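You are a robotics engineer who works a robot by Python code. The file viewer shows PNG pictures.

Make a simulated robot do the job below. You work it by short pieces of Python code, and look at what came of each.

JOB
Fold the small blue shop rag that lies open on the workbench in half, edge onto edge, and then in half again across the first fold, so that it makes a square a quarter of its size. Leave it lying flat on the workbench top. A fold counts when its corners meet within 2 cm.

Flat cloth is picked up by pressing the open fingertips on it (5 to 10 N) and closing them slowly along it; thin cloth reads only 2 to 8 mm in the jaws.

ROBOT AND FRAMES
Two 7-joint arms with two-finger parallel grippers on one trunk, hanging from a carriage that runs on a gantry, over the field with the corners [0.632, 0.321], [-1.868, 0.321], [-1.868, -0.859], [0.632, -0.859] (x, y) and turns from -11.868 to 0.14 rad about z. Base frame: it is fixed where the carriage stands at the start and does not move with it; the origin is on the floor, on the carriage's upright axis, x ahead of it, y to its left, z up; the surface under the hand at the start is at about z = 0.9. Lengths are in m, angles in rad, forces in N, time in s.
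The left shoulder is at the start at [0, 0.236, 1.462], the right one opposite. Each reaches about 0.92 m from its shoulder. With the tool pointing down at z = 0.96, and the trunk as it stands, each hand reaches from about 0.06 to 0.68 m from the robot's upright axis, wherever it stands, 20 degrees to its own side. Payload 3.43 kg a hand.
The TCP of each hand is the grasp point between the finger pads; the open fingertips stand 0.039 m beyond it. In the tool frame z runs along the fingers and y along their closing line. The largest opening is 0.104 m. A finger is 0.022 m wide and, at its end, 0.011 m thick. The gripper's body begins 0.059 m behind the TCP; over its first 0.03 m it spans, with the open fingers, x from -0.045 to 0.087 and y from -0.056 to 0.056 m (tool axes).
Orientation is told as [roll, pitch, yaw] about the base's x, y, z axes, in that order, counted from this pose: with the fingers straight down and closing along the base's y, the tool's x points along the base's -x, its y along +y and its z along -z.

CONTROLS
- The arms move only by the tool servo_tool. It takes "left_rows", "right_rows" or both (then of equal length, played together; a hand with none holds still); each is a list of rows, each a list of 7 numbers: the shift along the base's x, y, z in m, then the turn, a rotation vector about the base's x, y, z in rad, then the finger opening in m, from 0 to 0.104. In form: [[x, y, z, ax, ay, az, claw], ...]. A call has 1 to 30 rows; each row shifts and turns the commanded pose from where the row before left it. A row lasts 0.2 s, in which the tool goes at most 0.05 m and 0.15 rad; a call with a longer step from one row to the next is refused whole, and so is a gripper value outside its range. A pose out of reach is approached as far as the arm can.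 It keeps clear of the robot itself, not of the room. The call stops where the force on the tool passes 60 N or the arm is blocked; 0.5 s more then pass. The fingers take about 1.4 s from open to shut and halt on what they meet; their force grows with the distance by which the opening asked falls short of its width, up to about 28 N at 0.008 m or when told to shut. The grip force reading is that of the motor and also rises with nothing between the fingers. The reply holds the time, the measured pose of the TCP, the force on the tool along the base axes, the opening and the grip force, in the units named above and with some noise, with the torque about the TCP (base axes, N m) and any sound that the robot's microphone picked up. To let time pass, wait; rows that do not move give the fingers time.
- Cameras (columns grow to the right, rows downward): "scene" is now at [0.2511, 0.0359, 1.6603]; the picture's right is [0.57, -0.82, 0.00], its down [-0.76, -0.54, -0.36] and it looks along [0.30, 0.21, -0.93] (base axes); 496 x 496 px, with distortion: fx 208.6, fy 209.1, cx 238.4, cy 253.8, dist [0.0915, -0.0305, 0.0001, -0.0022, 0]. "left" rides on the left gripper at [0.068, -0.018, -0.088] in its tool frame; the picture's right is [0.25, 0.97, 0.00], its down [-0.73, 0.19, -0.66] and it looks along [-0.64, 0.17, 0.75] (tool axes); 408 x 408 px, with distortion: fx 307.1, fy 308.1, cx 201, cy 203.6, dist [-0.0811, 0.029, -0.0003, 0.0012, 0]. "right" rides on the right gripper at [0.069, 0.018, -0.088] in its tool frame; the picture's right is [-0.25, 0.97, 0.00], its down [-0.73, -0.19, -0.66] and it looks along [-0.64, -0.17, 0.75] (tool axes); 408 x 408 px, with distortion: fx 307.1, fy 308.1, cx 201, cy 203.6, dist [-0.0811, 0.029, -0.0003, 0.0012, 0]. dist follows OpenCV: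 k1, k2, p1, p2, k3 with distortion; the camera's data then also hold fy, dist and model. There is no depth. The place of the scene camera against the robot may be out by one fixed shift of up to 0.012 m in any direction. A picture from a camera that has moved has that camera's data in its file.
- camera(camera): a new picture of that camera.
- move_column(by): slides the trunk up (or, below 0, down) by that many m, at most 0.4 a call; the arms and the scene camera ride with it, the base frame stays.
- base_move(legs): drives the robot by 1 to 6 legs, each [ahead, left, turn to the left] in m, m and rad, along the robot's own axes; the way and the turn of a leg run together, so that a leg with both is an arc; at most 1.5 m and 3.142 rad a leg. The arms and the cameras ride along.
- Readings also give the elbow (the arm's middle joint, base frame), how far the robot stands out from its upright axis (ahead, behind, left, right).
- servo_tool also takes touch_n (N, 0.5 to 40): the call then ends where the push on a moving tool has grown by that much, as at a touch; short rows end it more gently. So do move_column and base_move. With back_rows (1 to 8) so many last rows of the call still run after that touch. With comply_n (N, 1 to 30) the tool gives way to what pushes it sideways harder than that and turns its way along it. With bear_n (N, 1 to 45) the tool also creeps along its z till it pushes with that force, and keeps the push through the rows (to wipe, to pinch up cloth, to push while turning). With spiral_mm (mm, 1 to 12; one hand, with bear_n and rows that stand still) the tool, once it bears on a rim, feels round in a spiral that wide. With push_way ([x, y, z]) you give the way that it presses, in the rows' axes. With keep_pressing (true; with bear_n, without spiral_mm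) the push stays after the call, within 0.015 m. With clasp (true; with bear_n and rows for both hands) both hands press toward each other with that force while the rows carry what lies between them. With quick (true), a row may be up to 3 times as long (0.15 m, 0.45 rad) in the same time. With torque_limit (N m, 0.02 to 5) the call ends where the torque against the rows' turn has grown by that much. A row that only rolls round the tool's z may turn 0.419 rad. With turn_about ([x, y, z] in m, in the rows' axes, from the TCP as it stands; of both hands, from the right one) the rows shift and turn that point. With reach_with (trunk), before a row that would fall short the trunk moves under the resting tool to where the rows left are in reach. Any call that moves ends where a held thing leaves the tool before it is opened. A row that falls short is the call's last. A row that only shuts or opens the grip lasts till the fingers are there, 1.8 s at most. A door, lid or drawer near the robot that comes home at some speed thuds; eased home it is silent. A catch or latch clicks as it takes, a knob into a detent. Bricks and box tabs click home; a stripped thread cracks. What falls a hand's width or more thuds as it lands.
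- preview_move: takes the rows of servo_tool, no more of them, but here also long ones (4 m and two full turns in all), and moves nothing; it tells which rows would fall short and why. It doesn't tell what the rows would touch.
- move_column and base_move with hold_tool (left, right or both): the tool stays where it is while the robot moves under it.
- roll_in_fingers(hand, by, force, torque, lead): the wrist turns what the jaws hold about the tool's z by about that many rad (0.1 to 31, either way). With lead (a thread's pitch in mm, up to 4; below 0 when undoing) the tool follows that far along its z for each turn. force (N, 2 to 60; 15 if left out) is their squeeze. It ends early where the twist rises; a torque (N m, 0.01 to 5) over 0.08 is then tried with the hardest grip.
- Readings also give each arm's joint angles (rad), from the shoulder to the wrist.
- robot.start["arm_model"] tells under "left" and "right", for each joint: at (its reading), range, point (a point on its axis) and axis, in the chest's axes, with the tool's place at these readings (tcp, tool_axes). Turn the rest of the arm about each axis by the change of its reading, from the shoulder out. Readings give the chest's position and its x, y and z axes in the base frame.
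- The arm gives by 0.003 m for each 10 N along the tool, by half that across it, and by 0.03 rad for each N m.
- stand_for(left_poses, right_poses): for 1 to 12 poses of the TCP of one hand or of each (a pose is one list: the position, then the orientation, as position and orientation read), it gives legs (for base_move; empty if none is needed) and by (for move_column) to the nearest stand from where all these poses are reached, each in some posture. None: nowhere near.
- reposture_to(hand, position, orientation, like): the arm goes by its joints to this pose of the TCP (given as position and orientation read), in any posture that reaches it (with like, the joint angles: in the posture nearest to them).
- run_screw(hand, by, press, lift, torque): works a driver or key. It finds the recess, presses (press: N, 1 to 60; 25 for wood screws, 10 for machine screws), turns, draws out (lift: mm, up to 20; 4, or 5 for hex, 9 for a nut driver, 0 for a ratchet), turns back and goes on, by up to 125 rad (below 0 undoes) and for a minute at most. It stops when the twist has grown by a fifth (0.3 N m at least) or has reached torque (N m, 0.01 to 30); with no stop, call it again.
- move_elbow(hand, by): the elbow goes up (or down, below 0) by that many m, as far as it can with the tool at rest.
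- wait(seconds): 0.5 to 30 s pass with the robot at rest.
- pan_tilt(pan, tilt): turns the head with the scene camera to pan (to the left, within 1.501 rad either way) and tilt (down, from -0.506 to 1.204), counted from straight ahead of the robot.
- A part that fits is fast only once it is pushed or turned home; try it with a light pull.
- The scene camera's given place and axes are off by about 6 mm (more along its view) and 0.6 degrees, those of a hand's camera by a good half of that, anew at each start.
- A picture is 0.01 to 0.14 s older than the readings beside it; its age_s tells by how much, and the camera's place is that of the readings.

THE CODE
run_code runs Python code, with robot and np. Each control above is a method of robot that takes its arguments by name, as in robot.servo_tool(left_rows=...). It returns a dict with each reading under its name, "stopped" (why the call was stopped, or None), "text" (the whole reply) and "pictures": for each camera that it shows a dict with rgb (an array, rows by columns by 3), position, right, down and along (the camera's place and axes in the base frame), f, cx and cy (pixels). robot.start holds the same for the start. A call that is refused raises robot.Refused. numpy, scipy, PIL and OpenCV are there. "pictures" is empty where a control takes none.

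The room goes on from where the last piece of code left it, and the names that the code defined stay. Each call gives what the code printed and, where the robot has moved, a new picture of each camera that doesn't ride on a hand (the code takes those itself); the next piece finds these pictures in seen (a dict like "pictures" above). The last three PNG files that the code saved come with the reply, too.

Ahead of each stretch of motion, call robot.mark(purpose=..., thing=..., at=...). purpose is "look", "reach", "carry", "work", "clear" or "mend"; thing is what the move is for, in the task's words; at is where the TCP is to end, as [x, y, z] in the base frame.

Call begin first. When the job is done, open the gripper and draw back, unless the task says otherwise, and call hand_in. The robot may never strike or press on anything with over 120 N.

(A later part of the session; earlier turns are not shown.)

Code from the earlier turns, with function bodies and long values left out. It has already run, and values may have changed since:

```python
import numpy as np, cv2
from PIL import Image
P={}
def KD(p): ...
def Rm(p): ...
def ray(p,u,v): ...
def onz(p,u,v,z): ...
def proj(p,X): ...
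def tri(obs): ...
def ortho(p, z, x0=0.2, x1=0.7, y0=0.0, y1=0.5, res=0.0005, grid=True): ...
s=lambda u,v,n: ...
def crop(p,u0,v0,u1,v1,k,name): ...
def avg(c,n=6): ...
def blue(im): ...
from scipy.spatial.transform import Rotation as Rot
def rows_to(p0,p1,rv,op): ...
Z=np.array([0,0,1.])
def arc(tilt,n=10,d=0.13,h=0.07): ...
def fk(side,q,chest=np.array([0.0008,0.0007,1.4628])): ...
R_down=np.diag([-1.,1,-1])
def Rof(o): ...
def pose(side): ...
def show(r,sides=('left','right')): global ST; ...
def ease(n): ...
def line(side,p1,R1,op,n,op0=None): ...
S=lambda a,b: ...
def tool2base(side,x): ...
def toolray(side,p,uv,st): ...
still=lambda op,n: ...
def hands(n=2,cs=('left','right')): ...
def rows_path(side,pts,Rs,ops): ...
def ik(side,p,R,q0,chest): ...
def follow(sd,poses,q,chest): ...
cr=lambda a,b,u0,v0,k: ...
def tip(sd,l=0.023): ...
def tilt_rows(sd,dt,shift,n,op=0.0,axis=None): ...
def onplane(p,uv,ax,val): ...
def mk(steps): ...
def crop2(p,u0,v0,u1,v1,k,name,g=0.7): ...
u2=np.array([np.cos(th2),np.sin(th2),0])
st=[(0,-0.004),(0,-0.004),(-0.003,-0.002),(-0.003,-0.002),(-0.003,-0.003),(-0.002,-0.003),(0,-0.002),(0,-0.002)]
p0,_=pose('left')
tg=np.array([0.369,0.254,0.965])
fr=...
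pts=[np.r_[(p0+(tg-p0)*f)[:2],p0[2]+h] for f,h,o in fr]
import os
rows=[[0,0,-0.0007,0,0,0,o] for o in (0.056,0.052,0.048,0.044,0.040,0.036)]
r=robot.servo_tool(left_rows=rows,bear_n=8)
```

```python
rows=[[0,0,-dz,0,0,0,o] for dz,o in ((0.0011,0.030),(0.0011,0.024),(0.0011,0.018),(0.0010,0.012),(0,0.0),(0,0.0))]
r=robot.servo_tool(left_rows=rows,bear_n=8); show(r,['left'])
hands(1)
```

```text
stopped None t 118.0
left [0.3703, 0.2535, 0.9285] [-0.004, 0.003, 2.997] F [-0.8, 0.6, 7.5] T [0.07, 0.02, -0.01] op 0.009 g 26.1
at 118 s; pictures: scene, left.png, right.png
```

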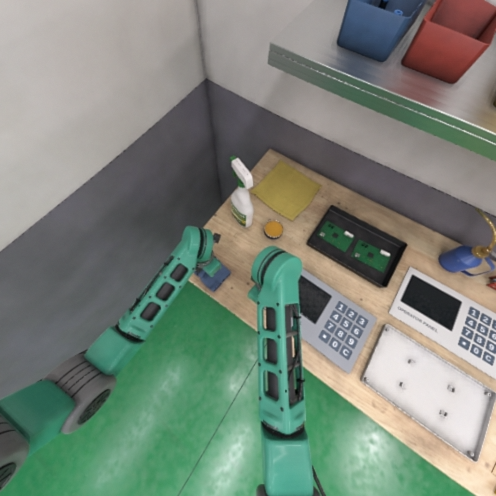

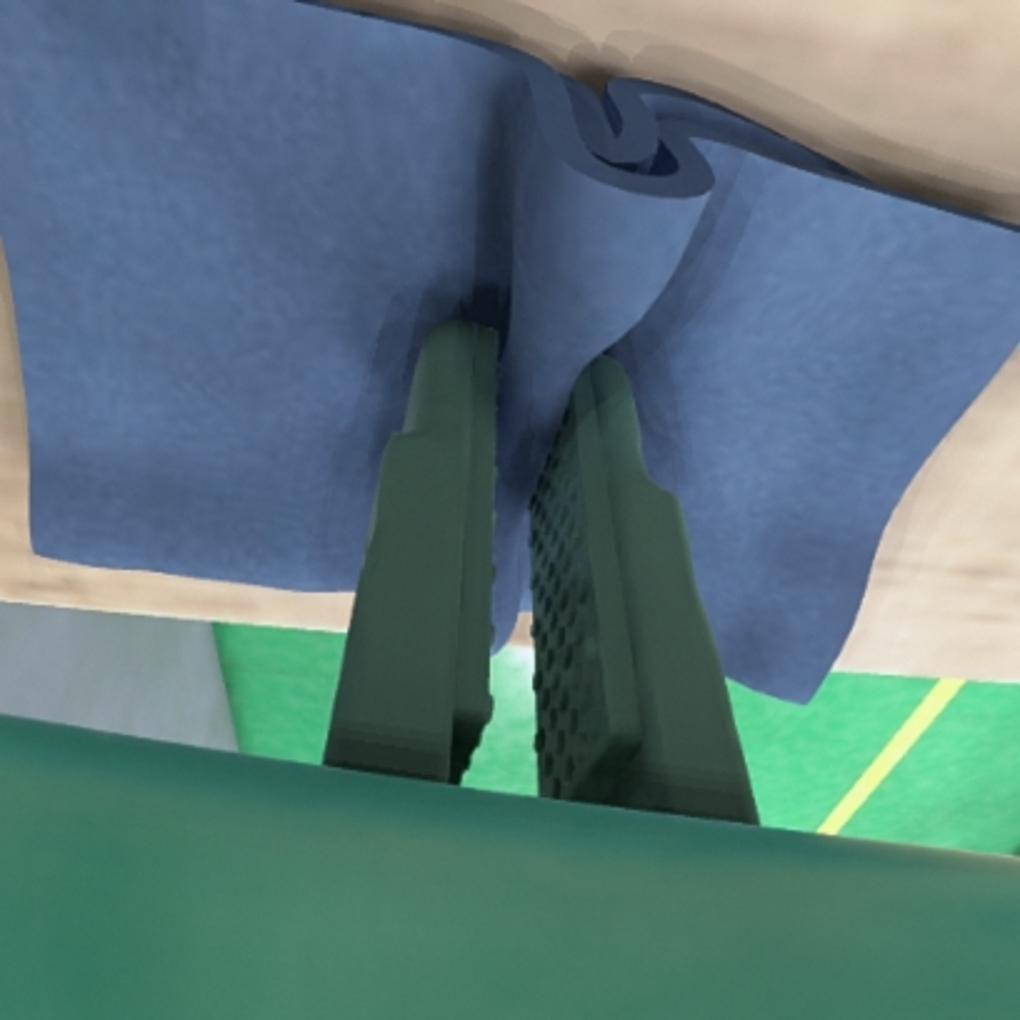

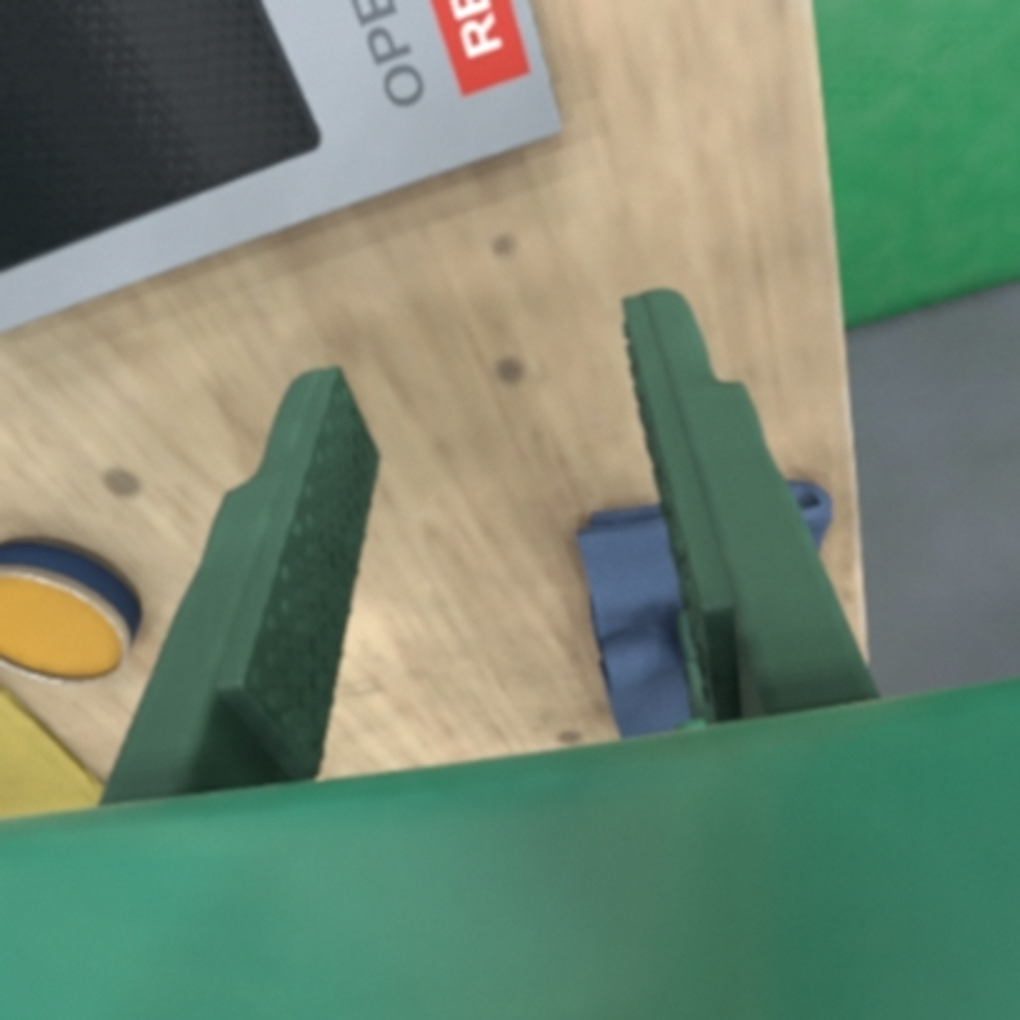

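```python
th2=-0.14; u2=np.array([np.cos(th2),np.sin(th2),0]); v2=np.array([-np.sin(th2),np.cos(th2),0])
robot.mark(purpose='work',thing='blue shop rag',at=[0.392,0.207,1.028])
d=[(0,0.006),(0,0.012),(0,0.014),(0,0.014),(0,0.014),(0.04,0.012),(0.10,0.012),(0.18,0.009),(0.22,0.006),(0.22,0.003),(0.16,0.001),(0.08,0)]
rows=[[float(x) for x in list(np.array([0.022,-0.046,0])*a+Z*b)]+[0,0,0,0.0] for a,b in d]
pv=robot.preview_move(left_rows=rows); print(pv['text'])
r=robot.servo_tool(left_rows=rows); show(r,['left'])
hands(2)
```

```text
every row is in reach
stopped None t 120.8
left [0.3912, 0.2071, 1.0274] [0.003, 0.003, 2.998] F [0.1, -0.9, -0.2] T [0.03, 0.01, 0.02] op 0.009 g 26.2
at 121 s; pictures: scene, left.png, right.png
```

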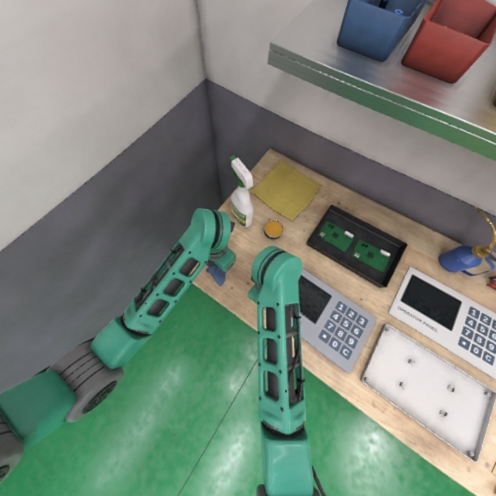

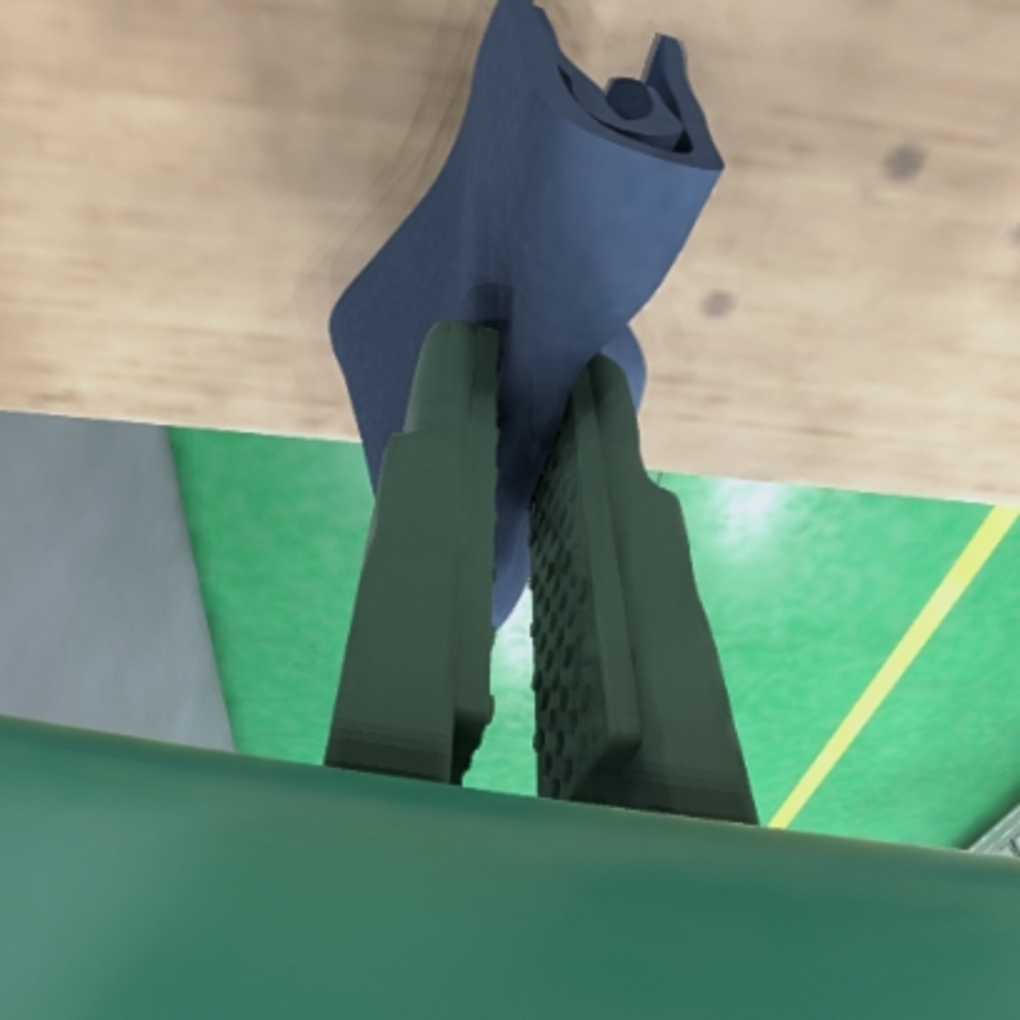

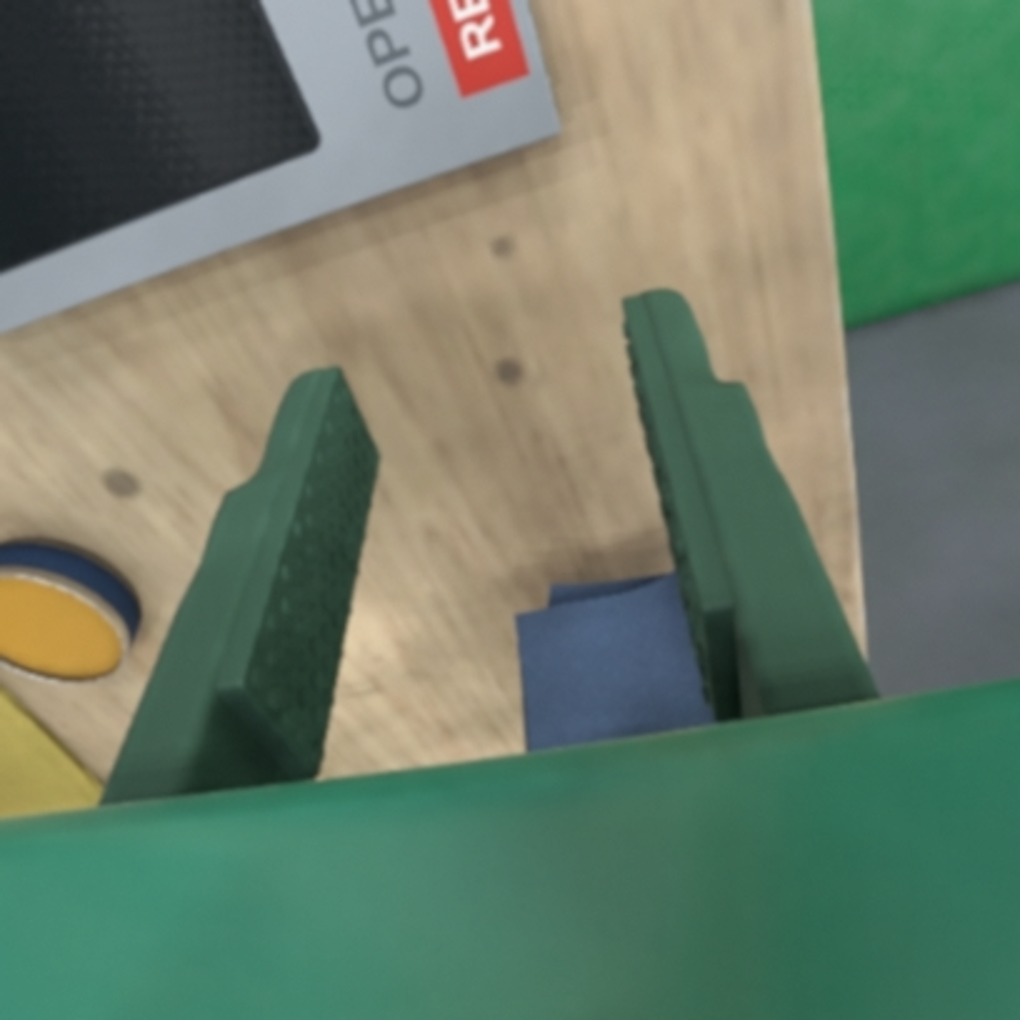

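```python
p,R=pose('left'); t0=tip('left',0.024); print(t0)
n=22; tt=np.arange(1,n+1)/n; e=ease(n)
hy=0.128*np.interp(e,[0,0.25,1],[0,0.16,1]); hz=(0.923-t0[2])*np.interp(e,[0,0.25,0.5,1],[0,0.10,0.38,1]); tl=1.05*np.interp(e,[0,0.25,0.6,1],[0,0.45,0.8,1])
from scipy.ndimage import uniform_filter1d
sm=lambda a:uniform_filter1d(np.r_[0,0,a,a[-1],a[-1]],3)[2:-1]
hy,hz,tl=sm(hy),sm(hz),sm(tl)
Rs=[Rot.from_rotvec(-u2*a)*R for a in tl]
pts=[t0+v2*a+Z*b-Rn.as_matrix()@R_down@np.array([0,0,0.024]) for a,b,Rn in zip(hy,hz,Rs)]
rows=rows_path('left',pts,Rs,[0.0]*len(pts)); print(len(rows),np.abs(np.array(rows)).max(0),pts[-1])
pv=robot.preview_move(left_rows=rows); print(pv['text'])
if pv['text'].startswith('every row'):
    robot.mark(purpose='work',thing='blue shop rag',at=[float(x) for x in pts[-1]])
    r=robot.servo_tool(left_rows=rows); show(r,['left']); print(tip('left',0.024))
    hands(3); P5=dict(P)
    P['scene']=avg('scene',4); Image.fromarray(ortho(P['scene'],0.915,0.3,0.5,0.17,0.42,0.0003)).save('c.png')
```

```text
[0.39126096 0.20701844 1.00340022]
23 [1.31672441e-03 9.34364680e-03 6.57041073e-03 8.27825037e-02
 1.16658673e-02 7.98087443e-17 0.00000000e+00] [0.41196146 0.35442599 0.93487892]
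every row is in reach
stopped None t 126.4
left [0.4133, 0.3546, 0.9343] [1.049, -0.002, 3.004] F [0.2, 0.0, 0.2] T [0.15, 0.03, 0.0] op 0.009 g 24.4
[0.41042254 0.33399371 0.92233751]
at 126 s; pictures: scene, left.png, right.png, c.png
```

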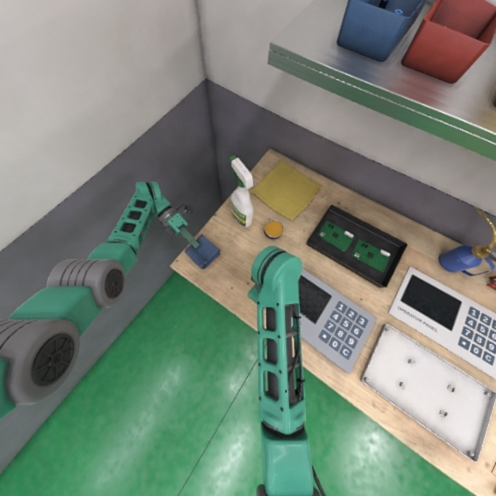

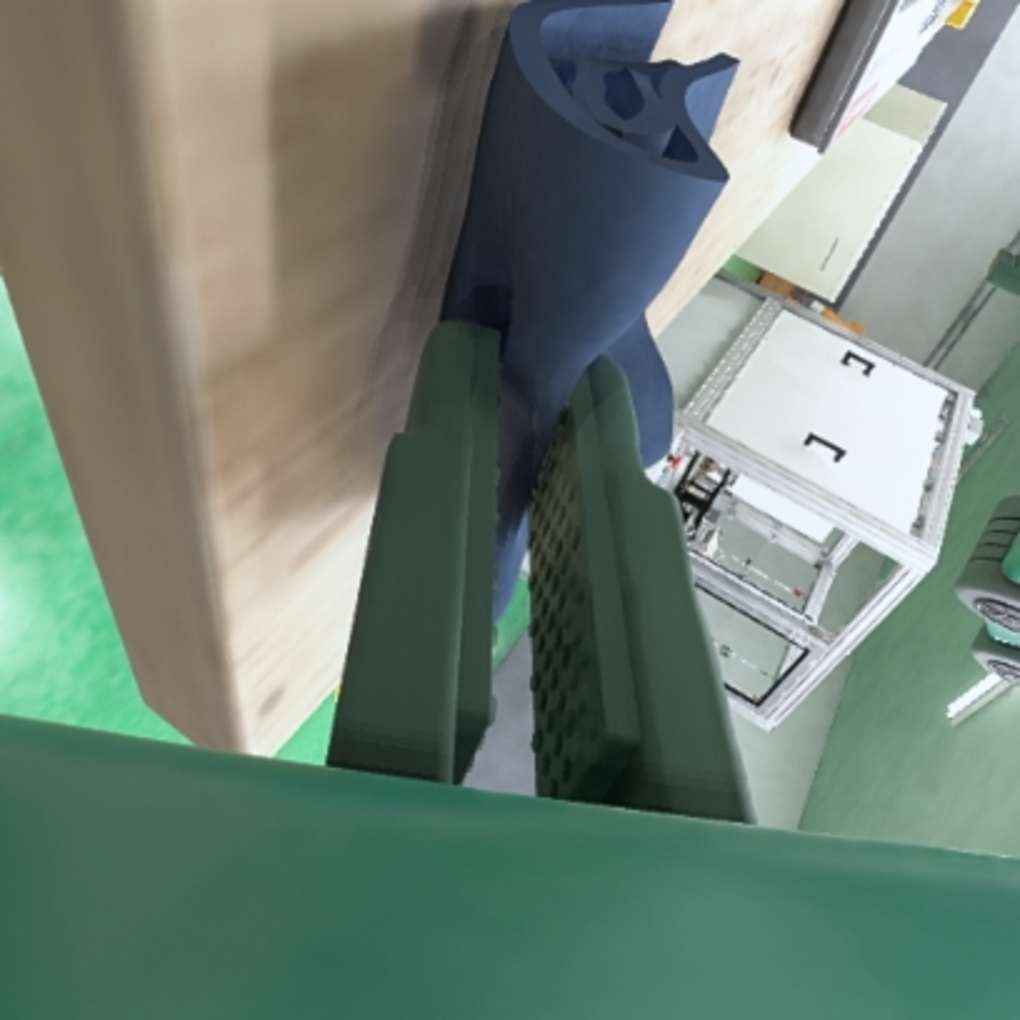

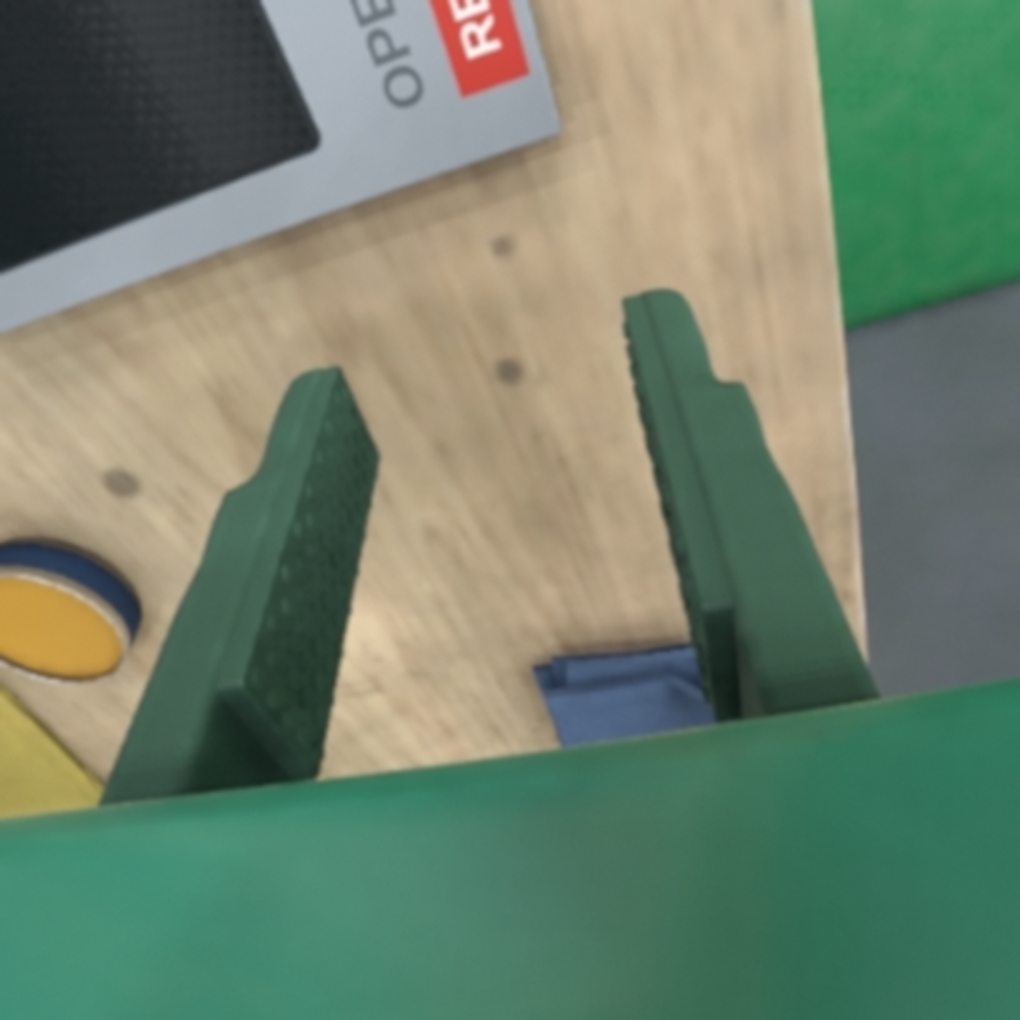

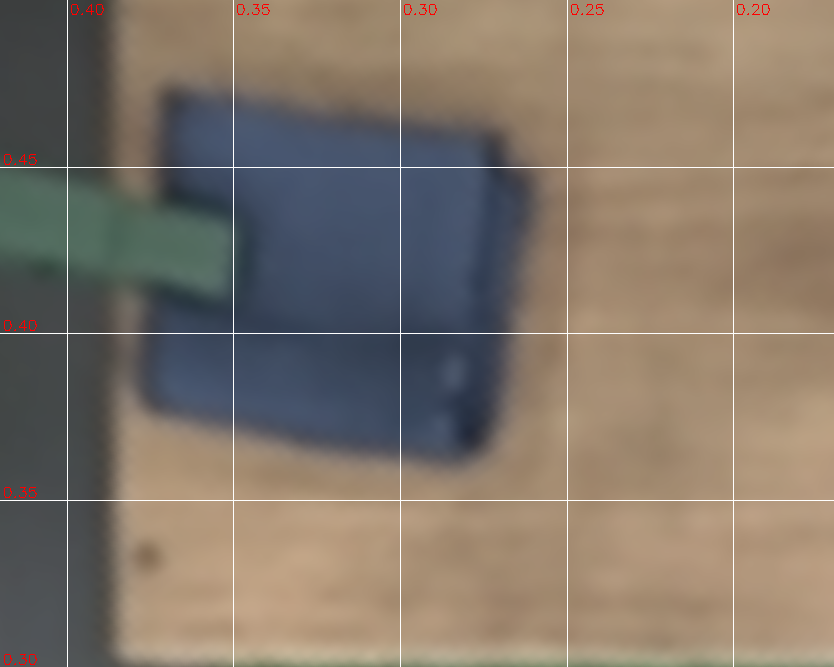

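```python
P5['right']=avg('right',10); P5['left']=avg('left',4)
crop2(P5['right'],200,245,300,305,11,'a.png',0.8)
crop2(P5['left'],190,0,310,90,9,'b.png',0.6)
P5['scene']=avg('scene',10); crop2(P5['scene'],175,228,230,278,18,'c.png',0.7)
```

```text
at 126 s; pictures: a.png, b.png, c.png
```

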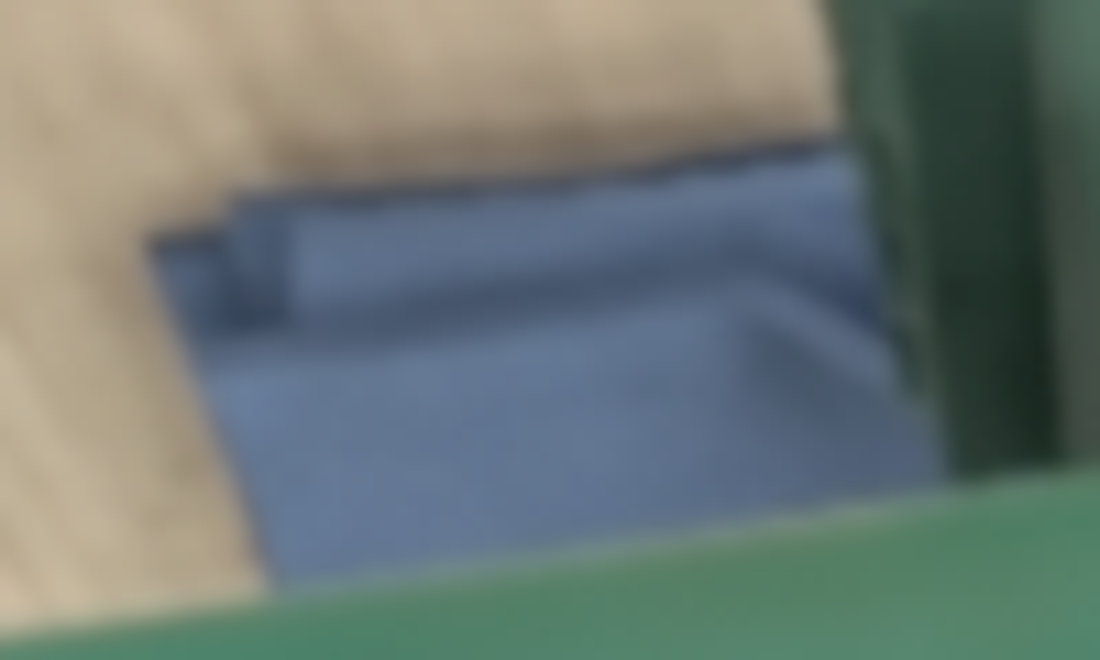

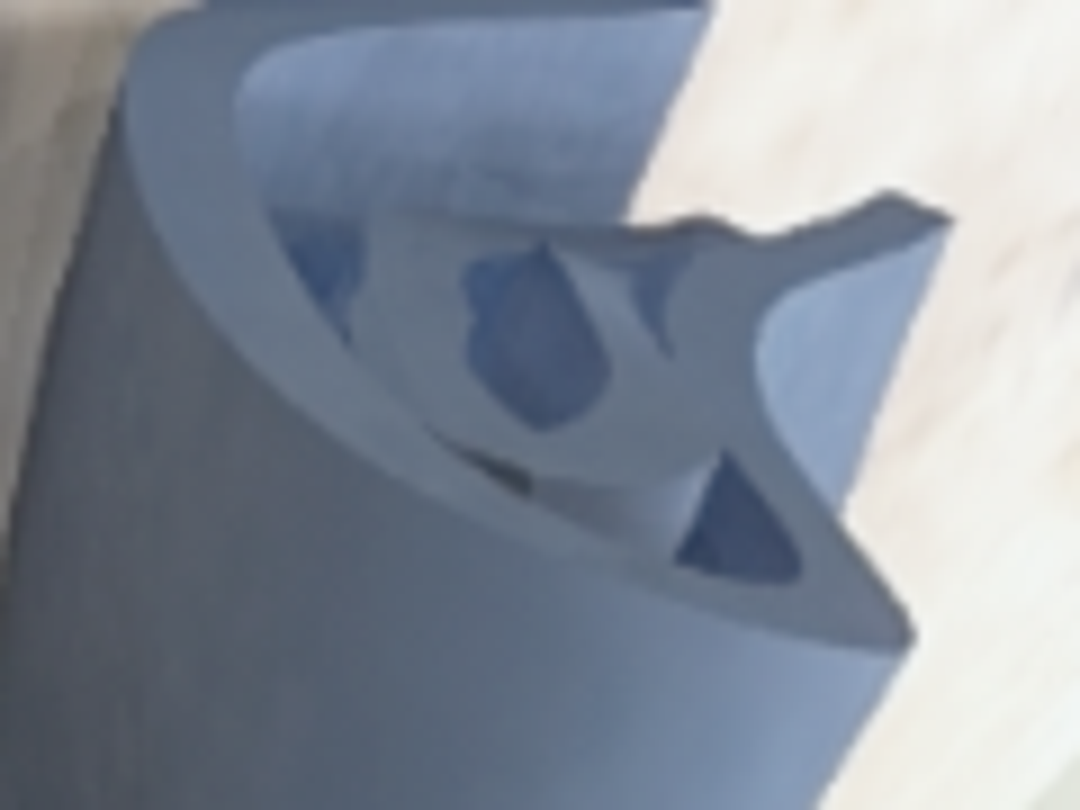

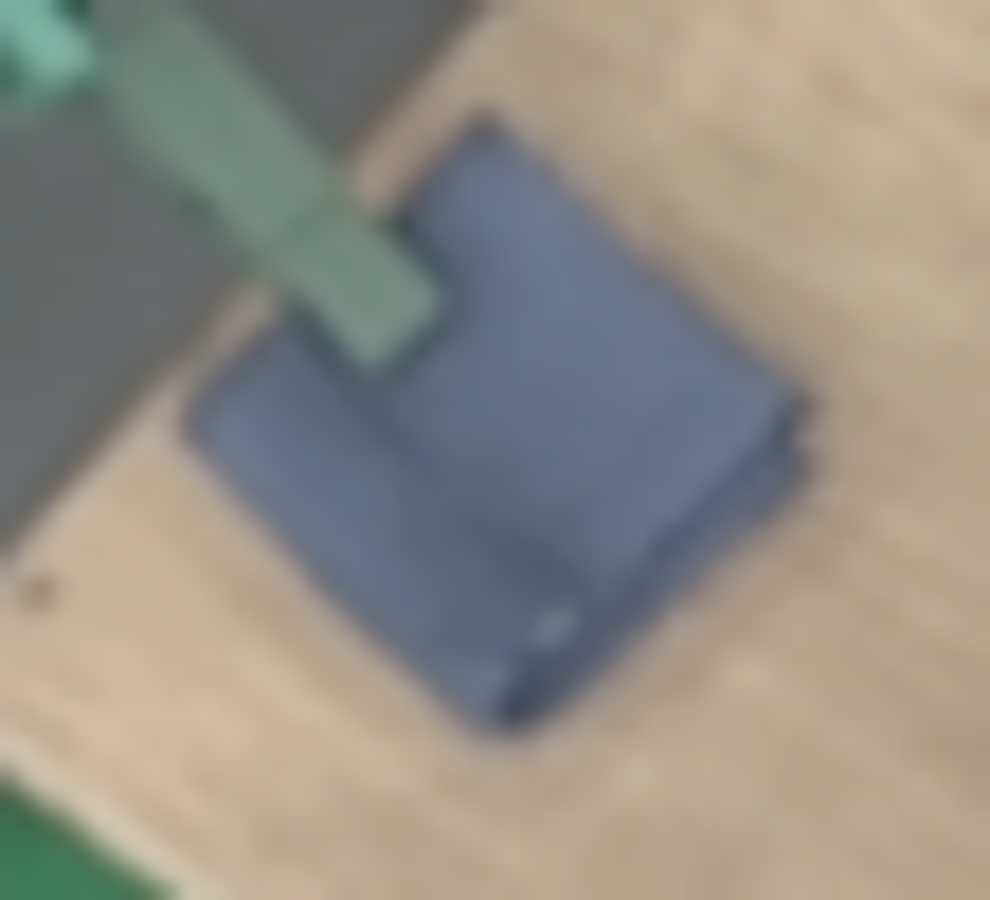

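```python
pr=P5['right']
C4={1:onz(pr,*cr(146,252,200,245,11),0.905),2:onz(pr,*cr(228,208,200,245,11),0.910),3:onz(pr,*cr(288,212,200,245,11),0.915),4:onz(pr,*cr(207,378,200,245,11),0.920)}
for k in C4: print(k,C4[k].round(4))
for a in C4:
    for b in C4:
        if a<b: print(a,b,'xy',round(np.linalg.norm((C4[a]-C4[b])[:2]),4),'3d',round(np.linalg.norm(C4[a]-C4[b]),4))
print('tri4',tri([(pr,*cr(207,378,200,245,11)),(P5['left'],*cr(955,220,190,0,9))]))
print('tri1',tri([(pr,*cr(146,252,200,245,11)),(P5['left'],*cr(710,12,190,0,9))]))
print('tri 2/3',tri([(pr,*cr(228,208,200,245,11)),(P5['left'],*cr(710,215,190,0,9))]),tri([(pr,*cr(288,212,200,245,11)),(P5['left'],*cr(760,240,190,0,9))]))
print('apex',onplane(P5['left'],cr(918,640,190,0,9),0,0.463), onplane(P5['left'],cr(200,270,190,0,9),0,0.465))
```

```text
1 [0.455 0.256 0.905]
2 [0.4425 0.2456 0.91  ]
3 [0.4352 0.2421 0.915 ]
4 [0.4499 0.2599 0.92  ]
1 2 xy 0.0163 3d 0.017
1 3 xy 0.0242 3d 0.0262
1 4 xy 0.0064 3d 0.0163
2 3 xy 0.0081 3d 0.0095
2 4 xy 0.0162 3d 0.019
3 4 xy 0.0231 3d 0.0237
tri4 (array([0.44898899, 0.25506948, 0.92349887]), [0.0005, 0.0005])
tri1 (array([0.45475873, 0.25497442, 0.90582511]), [0.0001, 0.0001])
tri 2/3 (array([0.44333768, 0.24859027, 0.90755535]), [0.0, 0.0]) (array([0.43952585, 0.24700198, 0.910435  ]), [0.003, 0.003])
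apex [0.463      0.35186259 0.94878889] [0.465      0.35286162 0.925398  ]
at 126 s; pictures: none, as the robot has not moved
```

```python
robot.mark(purpose='clear',thing='blue shop rag',at=[0.419,0.40,0.965])
st=[(0.001,0.002,0.016),(0.002,0.004,0.025),(0.002,0.005,0.034),(0.004,0.001,0.034),(0.009,0.0,0.034),(0.012,0.001,0.034),(0.010,0.005,0.034),(0.005,0.012,0.034)]
rows=[[float(x) for x in list(v2*a+Z*b)]+[0,0,0,o] for a,b,o in st]
r=robot.servo_tool(left_rows=rows); show(r,['left'])
hands(2,['left']); P6={'left':P['left']}; Image.fromarray(P['left']['rgb']).resize((1020,1020),Image.BICUBIC).save('a.png')
p0,R0_=pose('left'); tg=np.array([0.445,0.335,1.0]); R1=Rof([0,0,th2-np.pi]); rv=(R1*R0_.inv()).as_rotvec()
e=ease(11)
pts=[np.r_[(p0+(tg-p0)*x**1.4)[:2],p0[2]+(tg[2]-p0[2])*np.sin(np.pi/2*min(1,x*1.6))] for x in e]
rows=rows_path('left',pts,[Rot.from_rotvec(rv*x)*R0_ for x in e],[0.02]*3+[0.0]*8)
pv=robot.preview_move(left_rows=rows); print(pv['text'])
robot.mark(purpose='reach',thing='blue shop rag',at=tg.tolist())
r=robot.servo_tool(left_rows=rows); show(r,['left'])
hands(4); P7=dict(P)
```

```text
stopped None t 128.4
left [0.4177, 0.4008, 0.9655] [1.049, 0.002, 3.006] F [0.0, 0.2, 0.4] T [-0.01, 0.01, 0.01] op 0.0336 g 0.1
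every row is in reach
stopped None t 131.1
left [0.4463, 0.3332, 1.0] [-0.001, -0.005, 2.997] F [0.2, -0.2, -0.2] T [-0.01, 0.03, 0.02] op 0.0 g 26.2
at 131 s; pictures: scene, a.png, left.png, right.png
```

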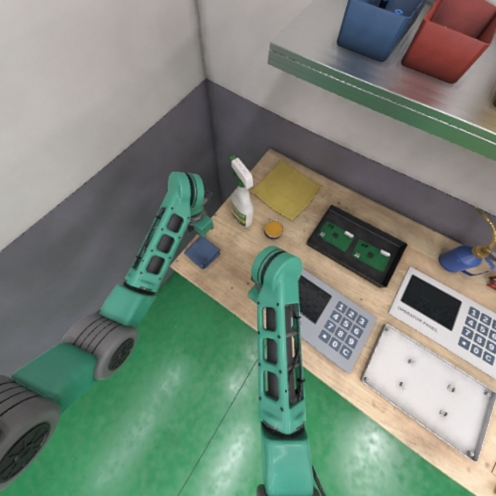

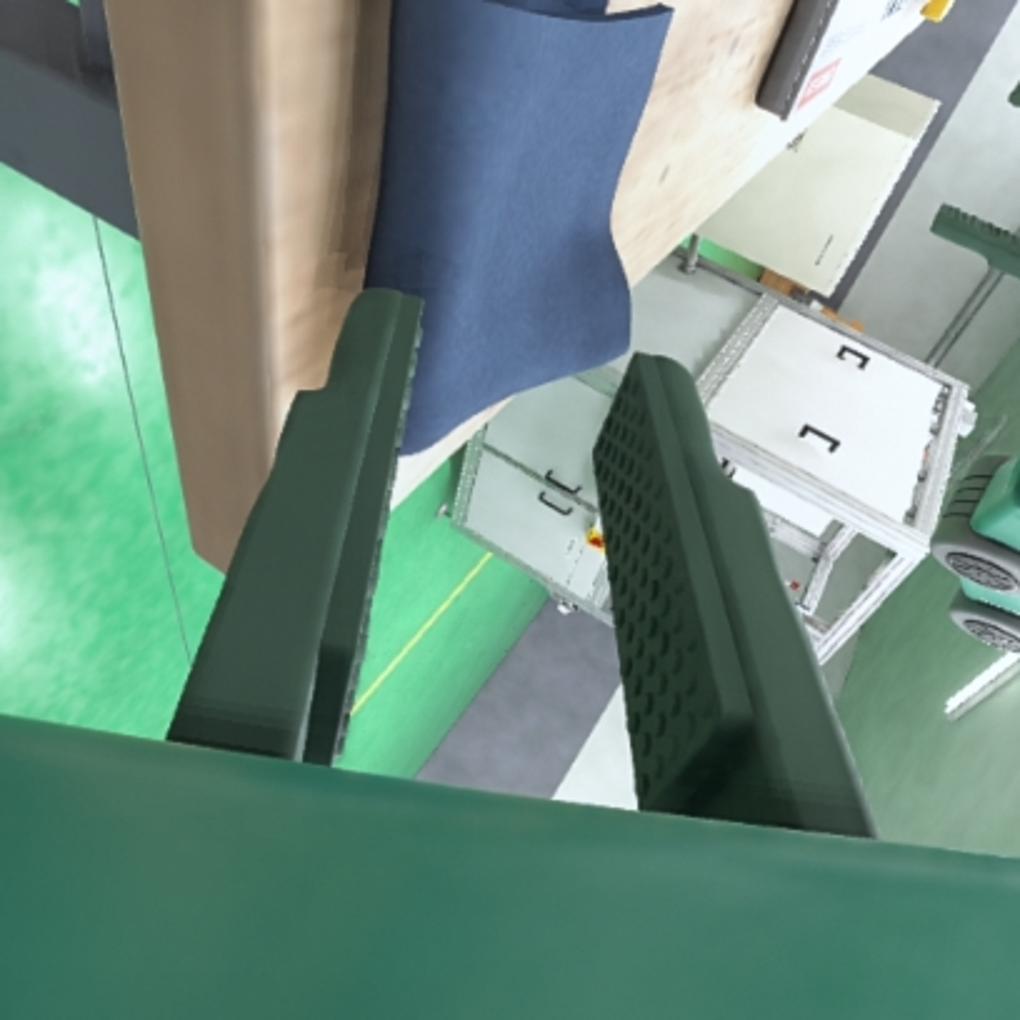

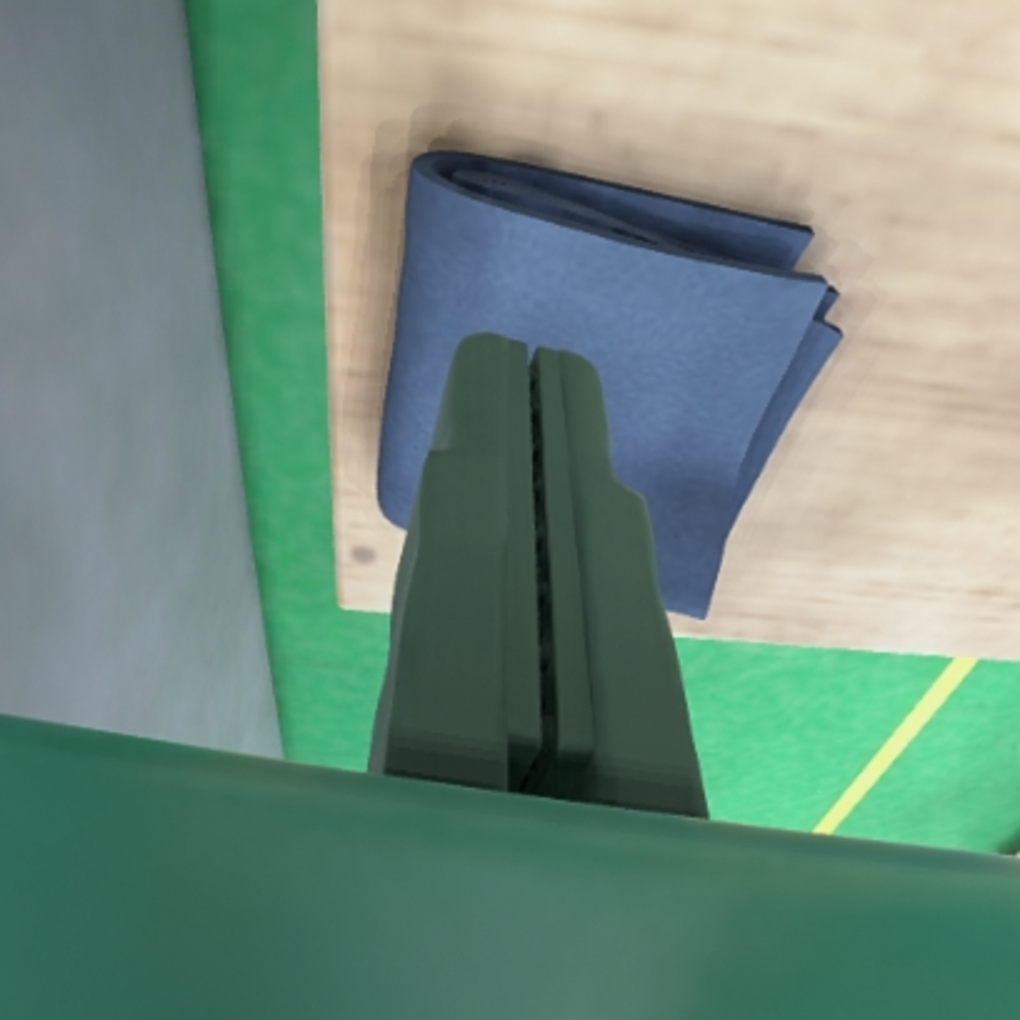

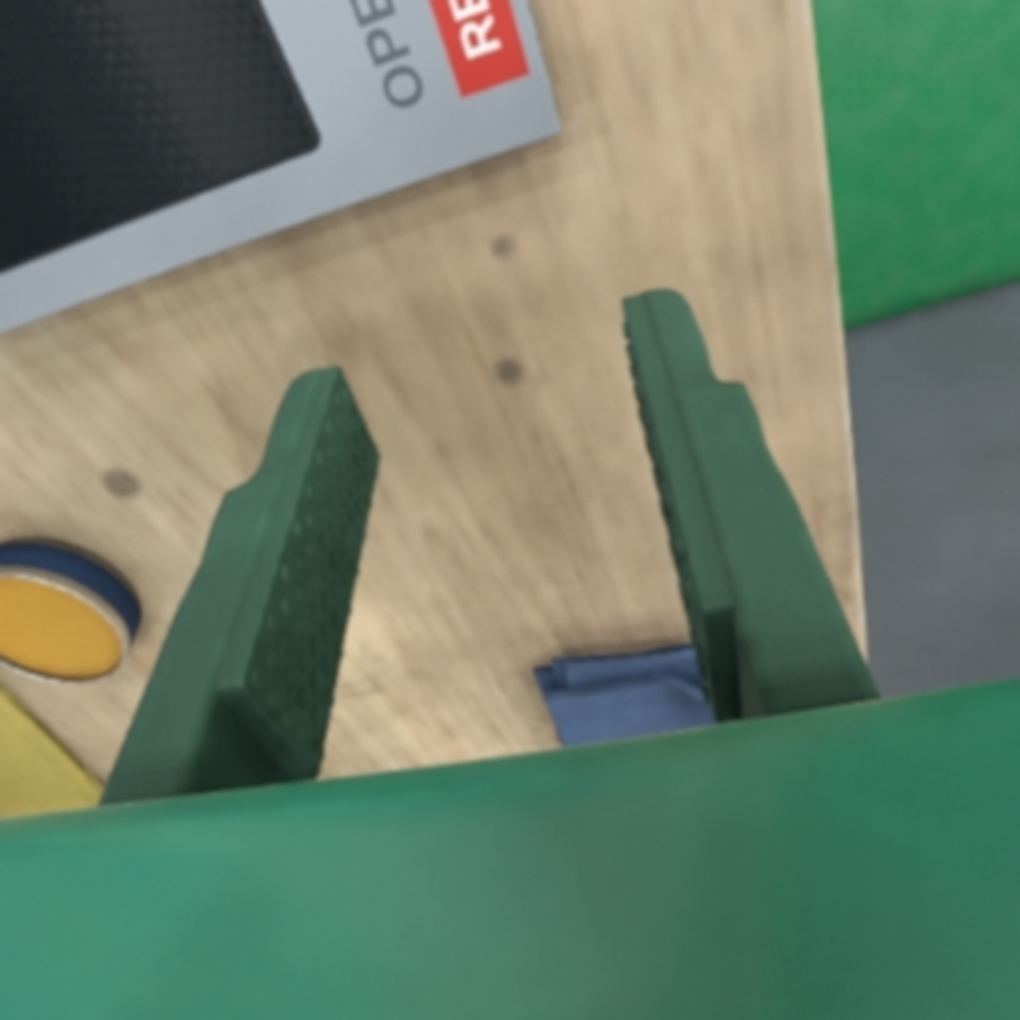

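```python
P7['right']=avg('right',10)
crop2(P7['left'],290,75,350,150,14,'a.png',0.7)
crop2(P7['right'],200,245,300,305,11,'b.png',0.8)
crop2(P7['left'],140,40,350,260,5,'c.png',0.6)
```

```text
at 131 s; pictures: a.png, b.png, c.png
```

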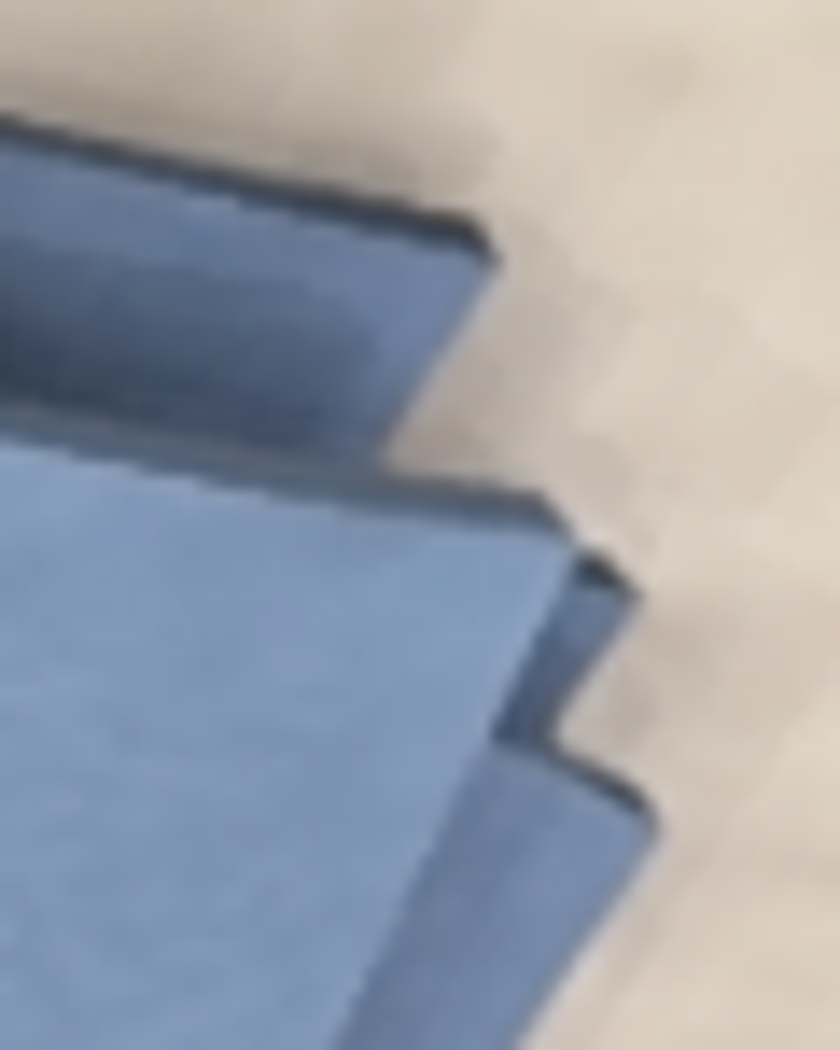

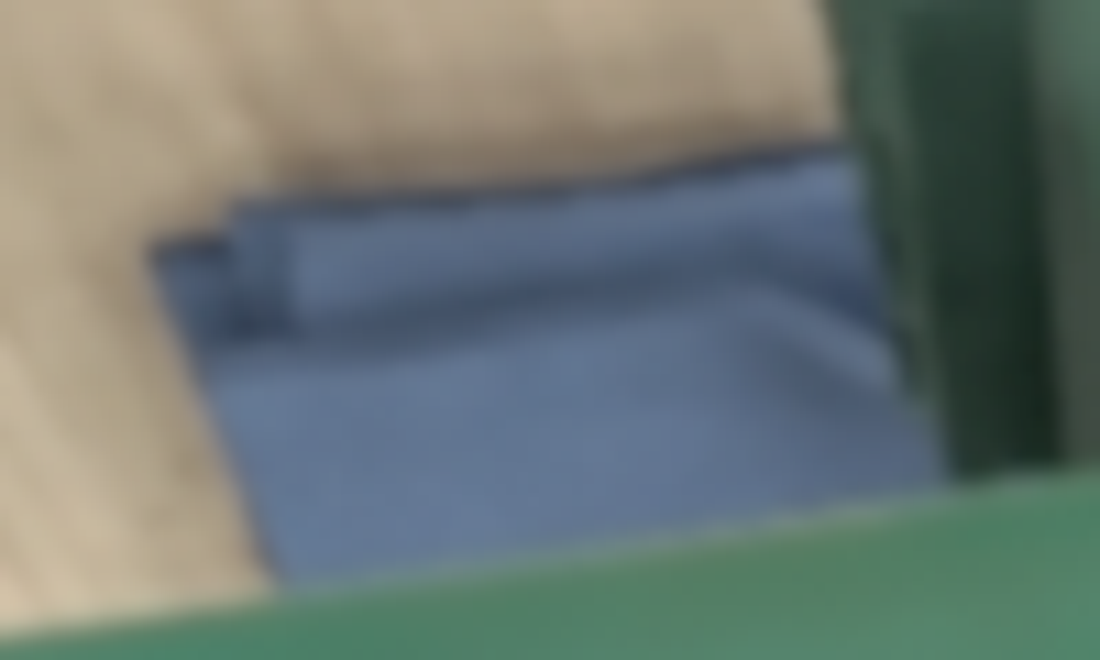

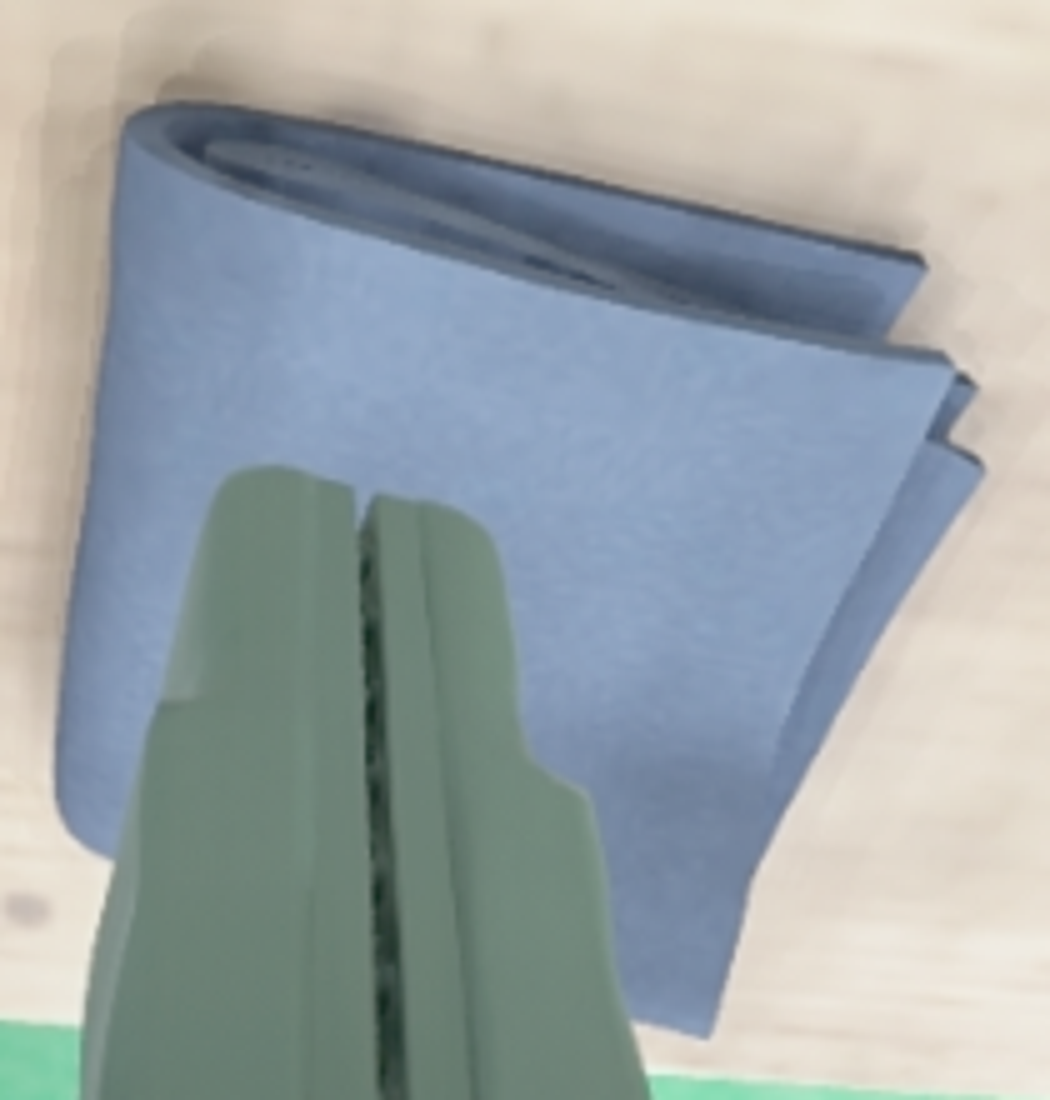

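```python
cl={1:(503,260),2:(645,597),3:(662,822),4:(578,543)}; crr={1:(150,258),2:(228,215),3:(290,215),4:(208,380)}
def report(C):
    for k in C: print(k,C[k].round(4))
    print({f'{a}{b}':(round(1000*np.linalg.norm((C[a]-C[b])[:2]),1).item(),round(1000*np.linalg.norm(C[a]-C[b]),1).item()) for a in C for b in C if a<b})
T={k:tri([(P7['left'],*cr(*cl[k],290,75,14)),(P7['right'],*cr(*crr[k],200,245,11))]) for k in cl}
print([T[k][1] for k in T]); report({k:T[k][0] for k in T})
report({k:onz(P7['left'],*cr(*cl[k],290,75,14),z) for k,z in zip((1,2,3,4),(0.904,0.909,0.913,0.920))})
# far edge profile of top layer: assume it lies in vertical plane through corner 4
for uv in [(125,130),(170,185),(250,220),(400,265),(600,310),(800,345),(950,368)]:
    o,d=ray(P7['left'],*cr(*uv,140,40,5)); 
    print(uv,[ (o+d*((np.array([x0,0.255,0])-o)@u2)/(d@u2)).round(4).tolist() for x0 in (0.449,0.453)])
print('tube top corner',tri([(P7['left'],*cr(712,1040,140,40,5)),(P6['left'],*S(630,350))]))
print('bottom far edge',[onz(P7['left'],*cr(*uv,140,40,5),0.904).round(4).tolist() for uv in [(200,108),(400,150),(600,195),(800,240)]])
print('fold near',[onz(P7['left'],*cr(57,800,140,40,5),z).round(4).tolist() for z in (0.915,0.925)])
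P7['scene']=avg('scene',10); Image.fromarray(ortho(P7['scene'],0.915,0.3,0.5,0.17,0.42,0.0003)).save('c.png')
```

```text
[[0.0004, 0.0004], [0.0007, 0.0007], [0.0012, 0.0012], [0.0002, 0.0002]]
1 [0.4544 0.2577 0.9048]
2 [0.4422 0.2477 0.9095]
3 [0.4342 0.2448 0.914 ]
4 [0.4488 0.258  0.9218]
{'12': (15.8, 16.5), '13': (24.0, 25.7), '14': (5.6, 17.9), '23': (8.5, 9.6), '24': (12.2, 17.3), '34': (19.7, 21.2)}
1 [0.4538 0.2574 0.904 ]
2 [0.4414 0.2476 0.909 ]
3 [0.4325 0.2446 0.913 ]
4 [0.4479 0.2571 0.92  ]
{'12': (15.9, 16.6), '13': (24.9, 26.4), '14': (5.9, 17.0), '23': (9.3, 10.2), '24': (11.6, 16.0), '34': (19.9, 21.1)}
(125, 130) [[0.4631, 0.3552, 0.9184], [0.467, 0.3542, 0.9308]]
(170, 185) [[0.4623, 0.3494, 0.9316], [0.4662, 0.3488, 0.943]]
(250, 220) [[0.4611, 0.3411, 0.9358], [0.4651, 0.3411, 0.9469]]
(400, 265) [[0.459, 0.3258, 0.9377], [0.4631, 0.3269, 0.9486]]
(600, 310) [[0.456, 0.3044, 0.9358], [0.4603, 0.3071, 0.9469]]
(800, 345) [[0.4526, 0.2805, 0.9303], [0.4572, 0.2849, 0.9418]]
(950, 368) [[0.4497, 0.2601, 0.9244], [0.4545, 0.266, 0.9363]]
tube top corner (array([0.35865217, 0.26606008, 0.94607953]), [0.0008, 0.0008])
bottom far edge [[0.462, 0.3479, 0.904], [0.4598, 0.3244, 0.904], [0.4574, 0.2999, 0.904], [0.4551, 0.2745, 0.904]]
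fold near [[0.3649, 0.3621, 0.915], [0.3736, 0.3609, 0.925]]
at 131 s; pictures: c.png
```

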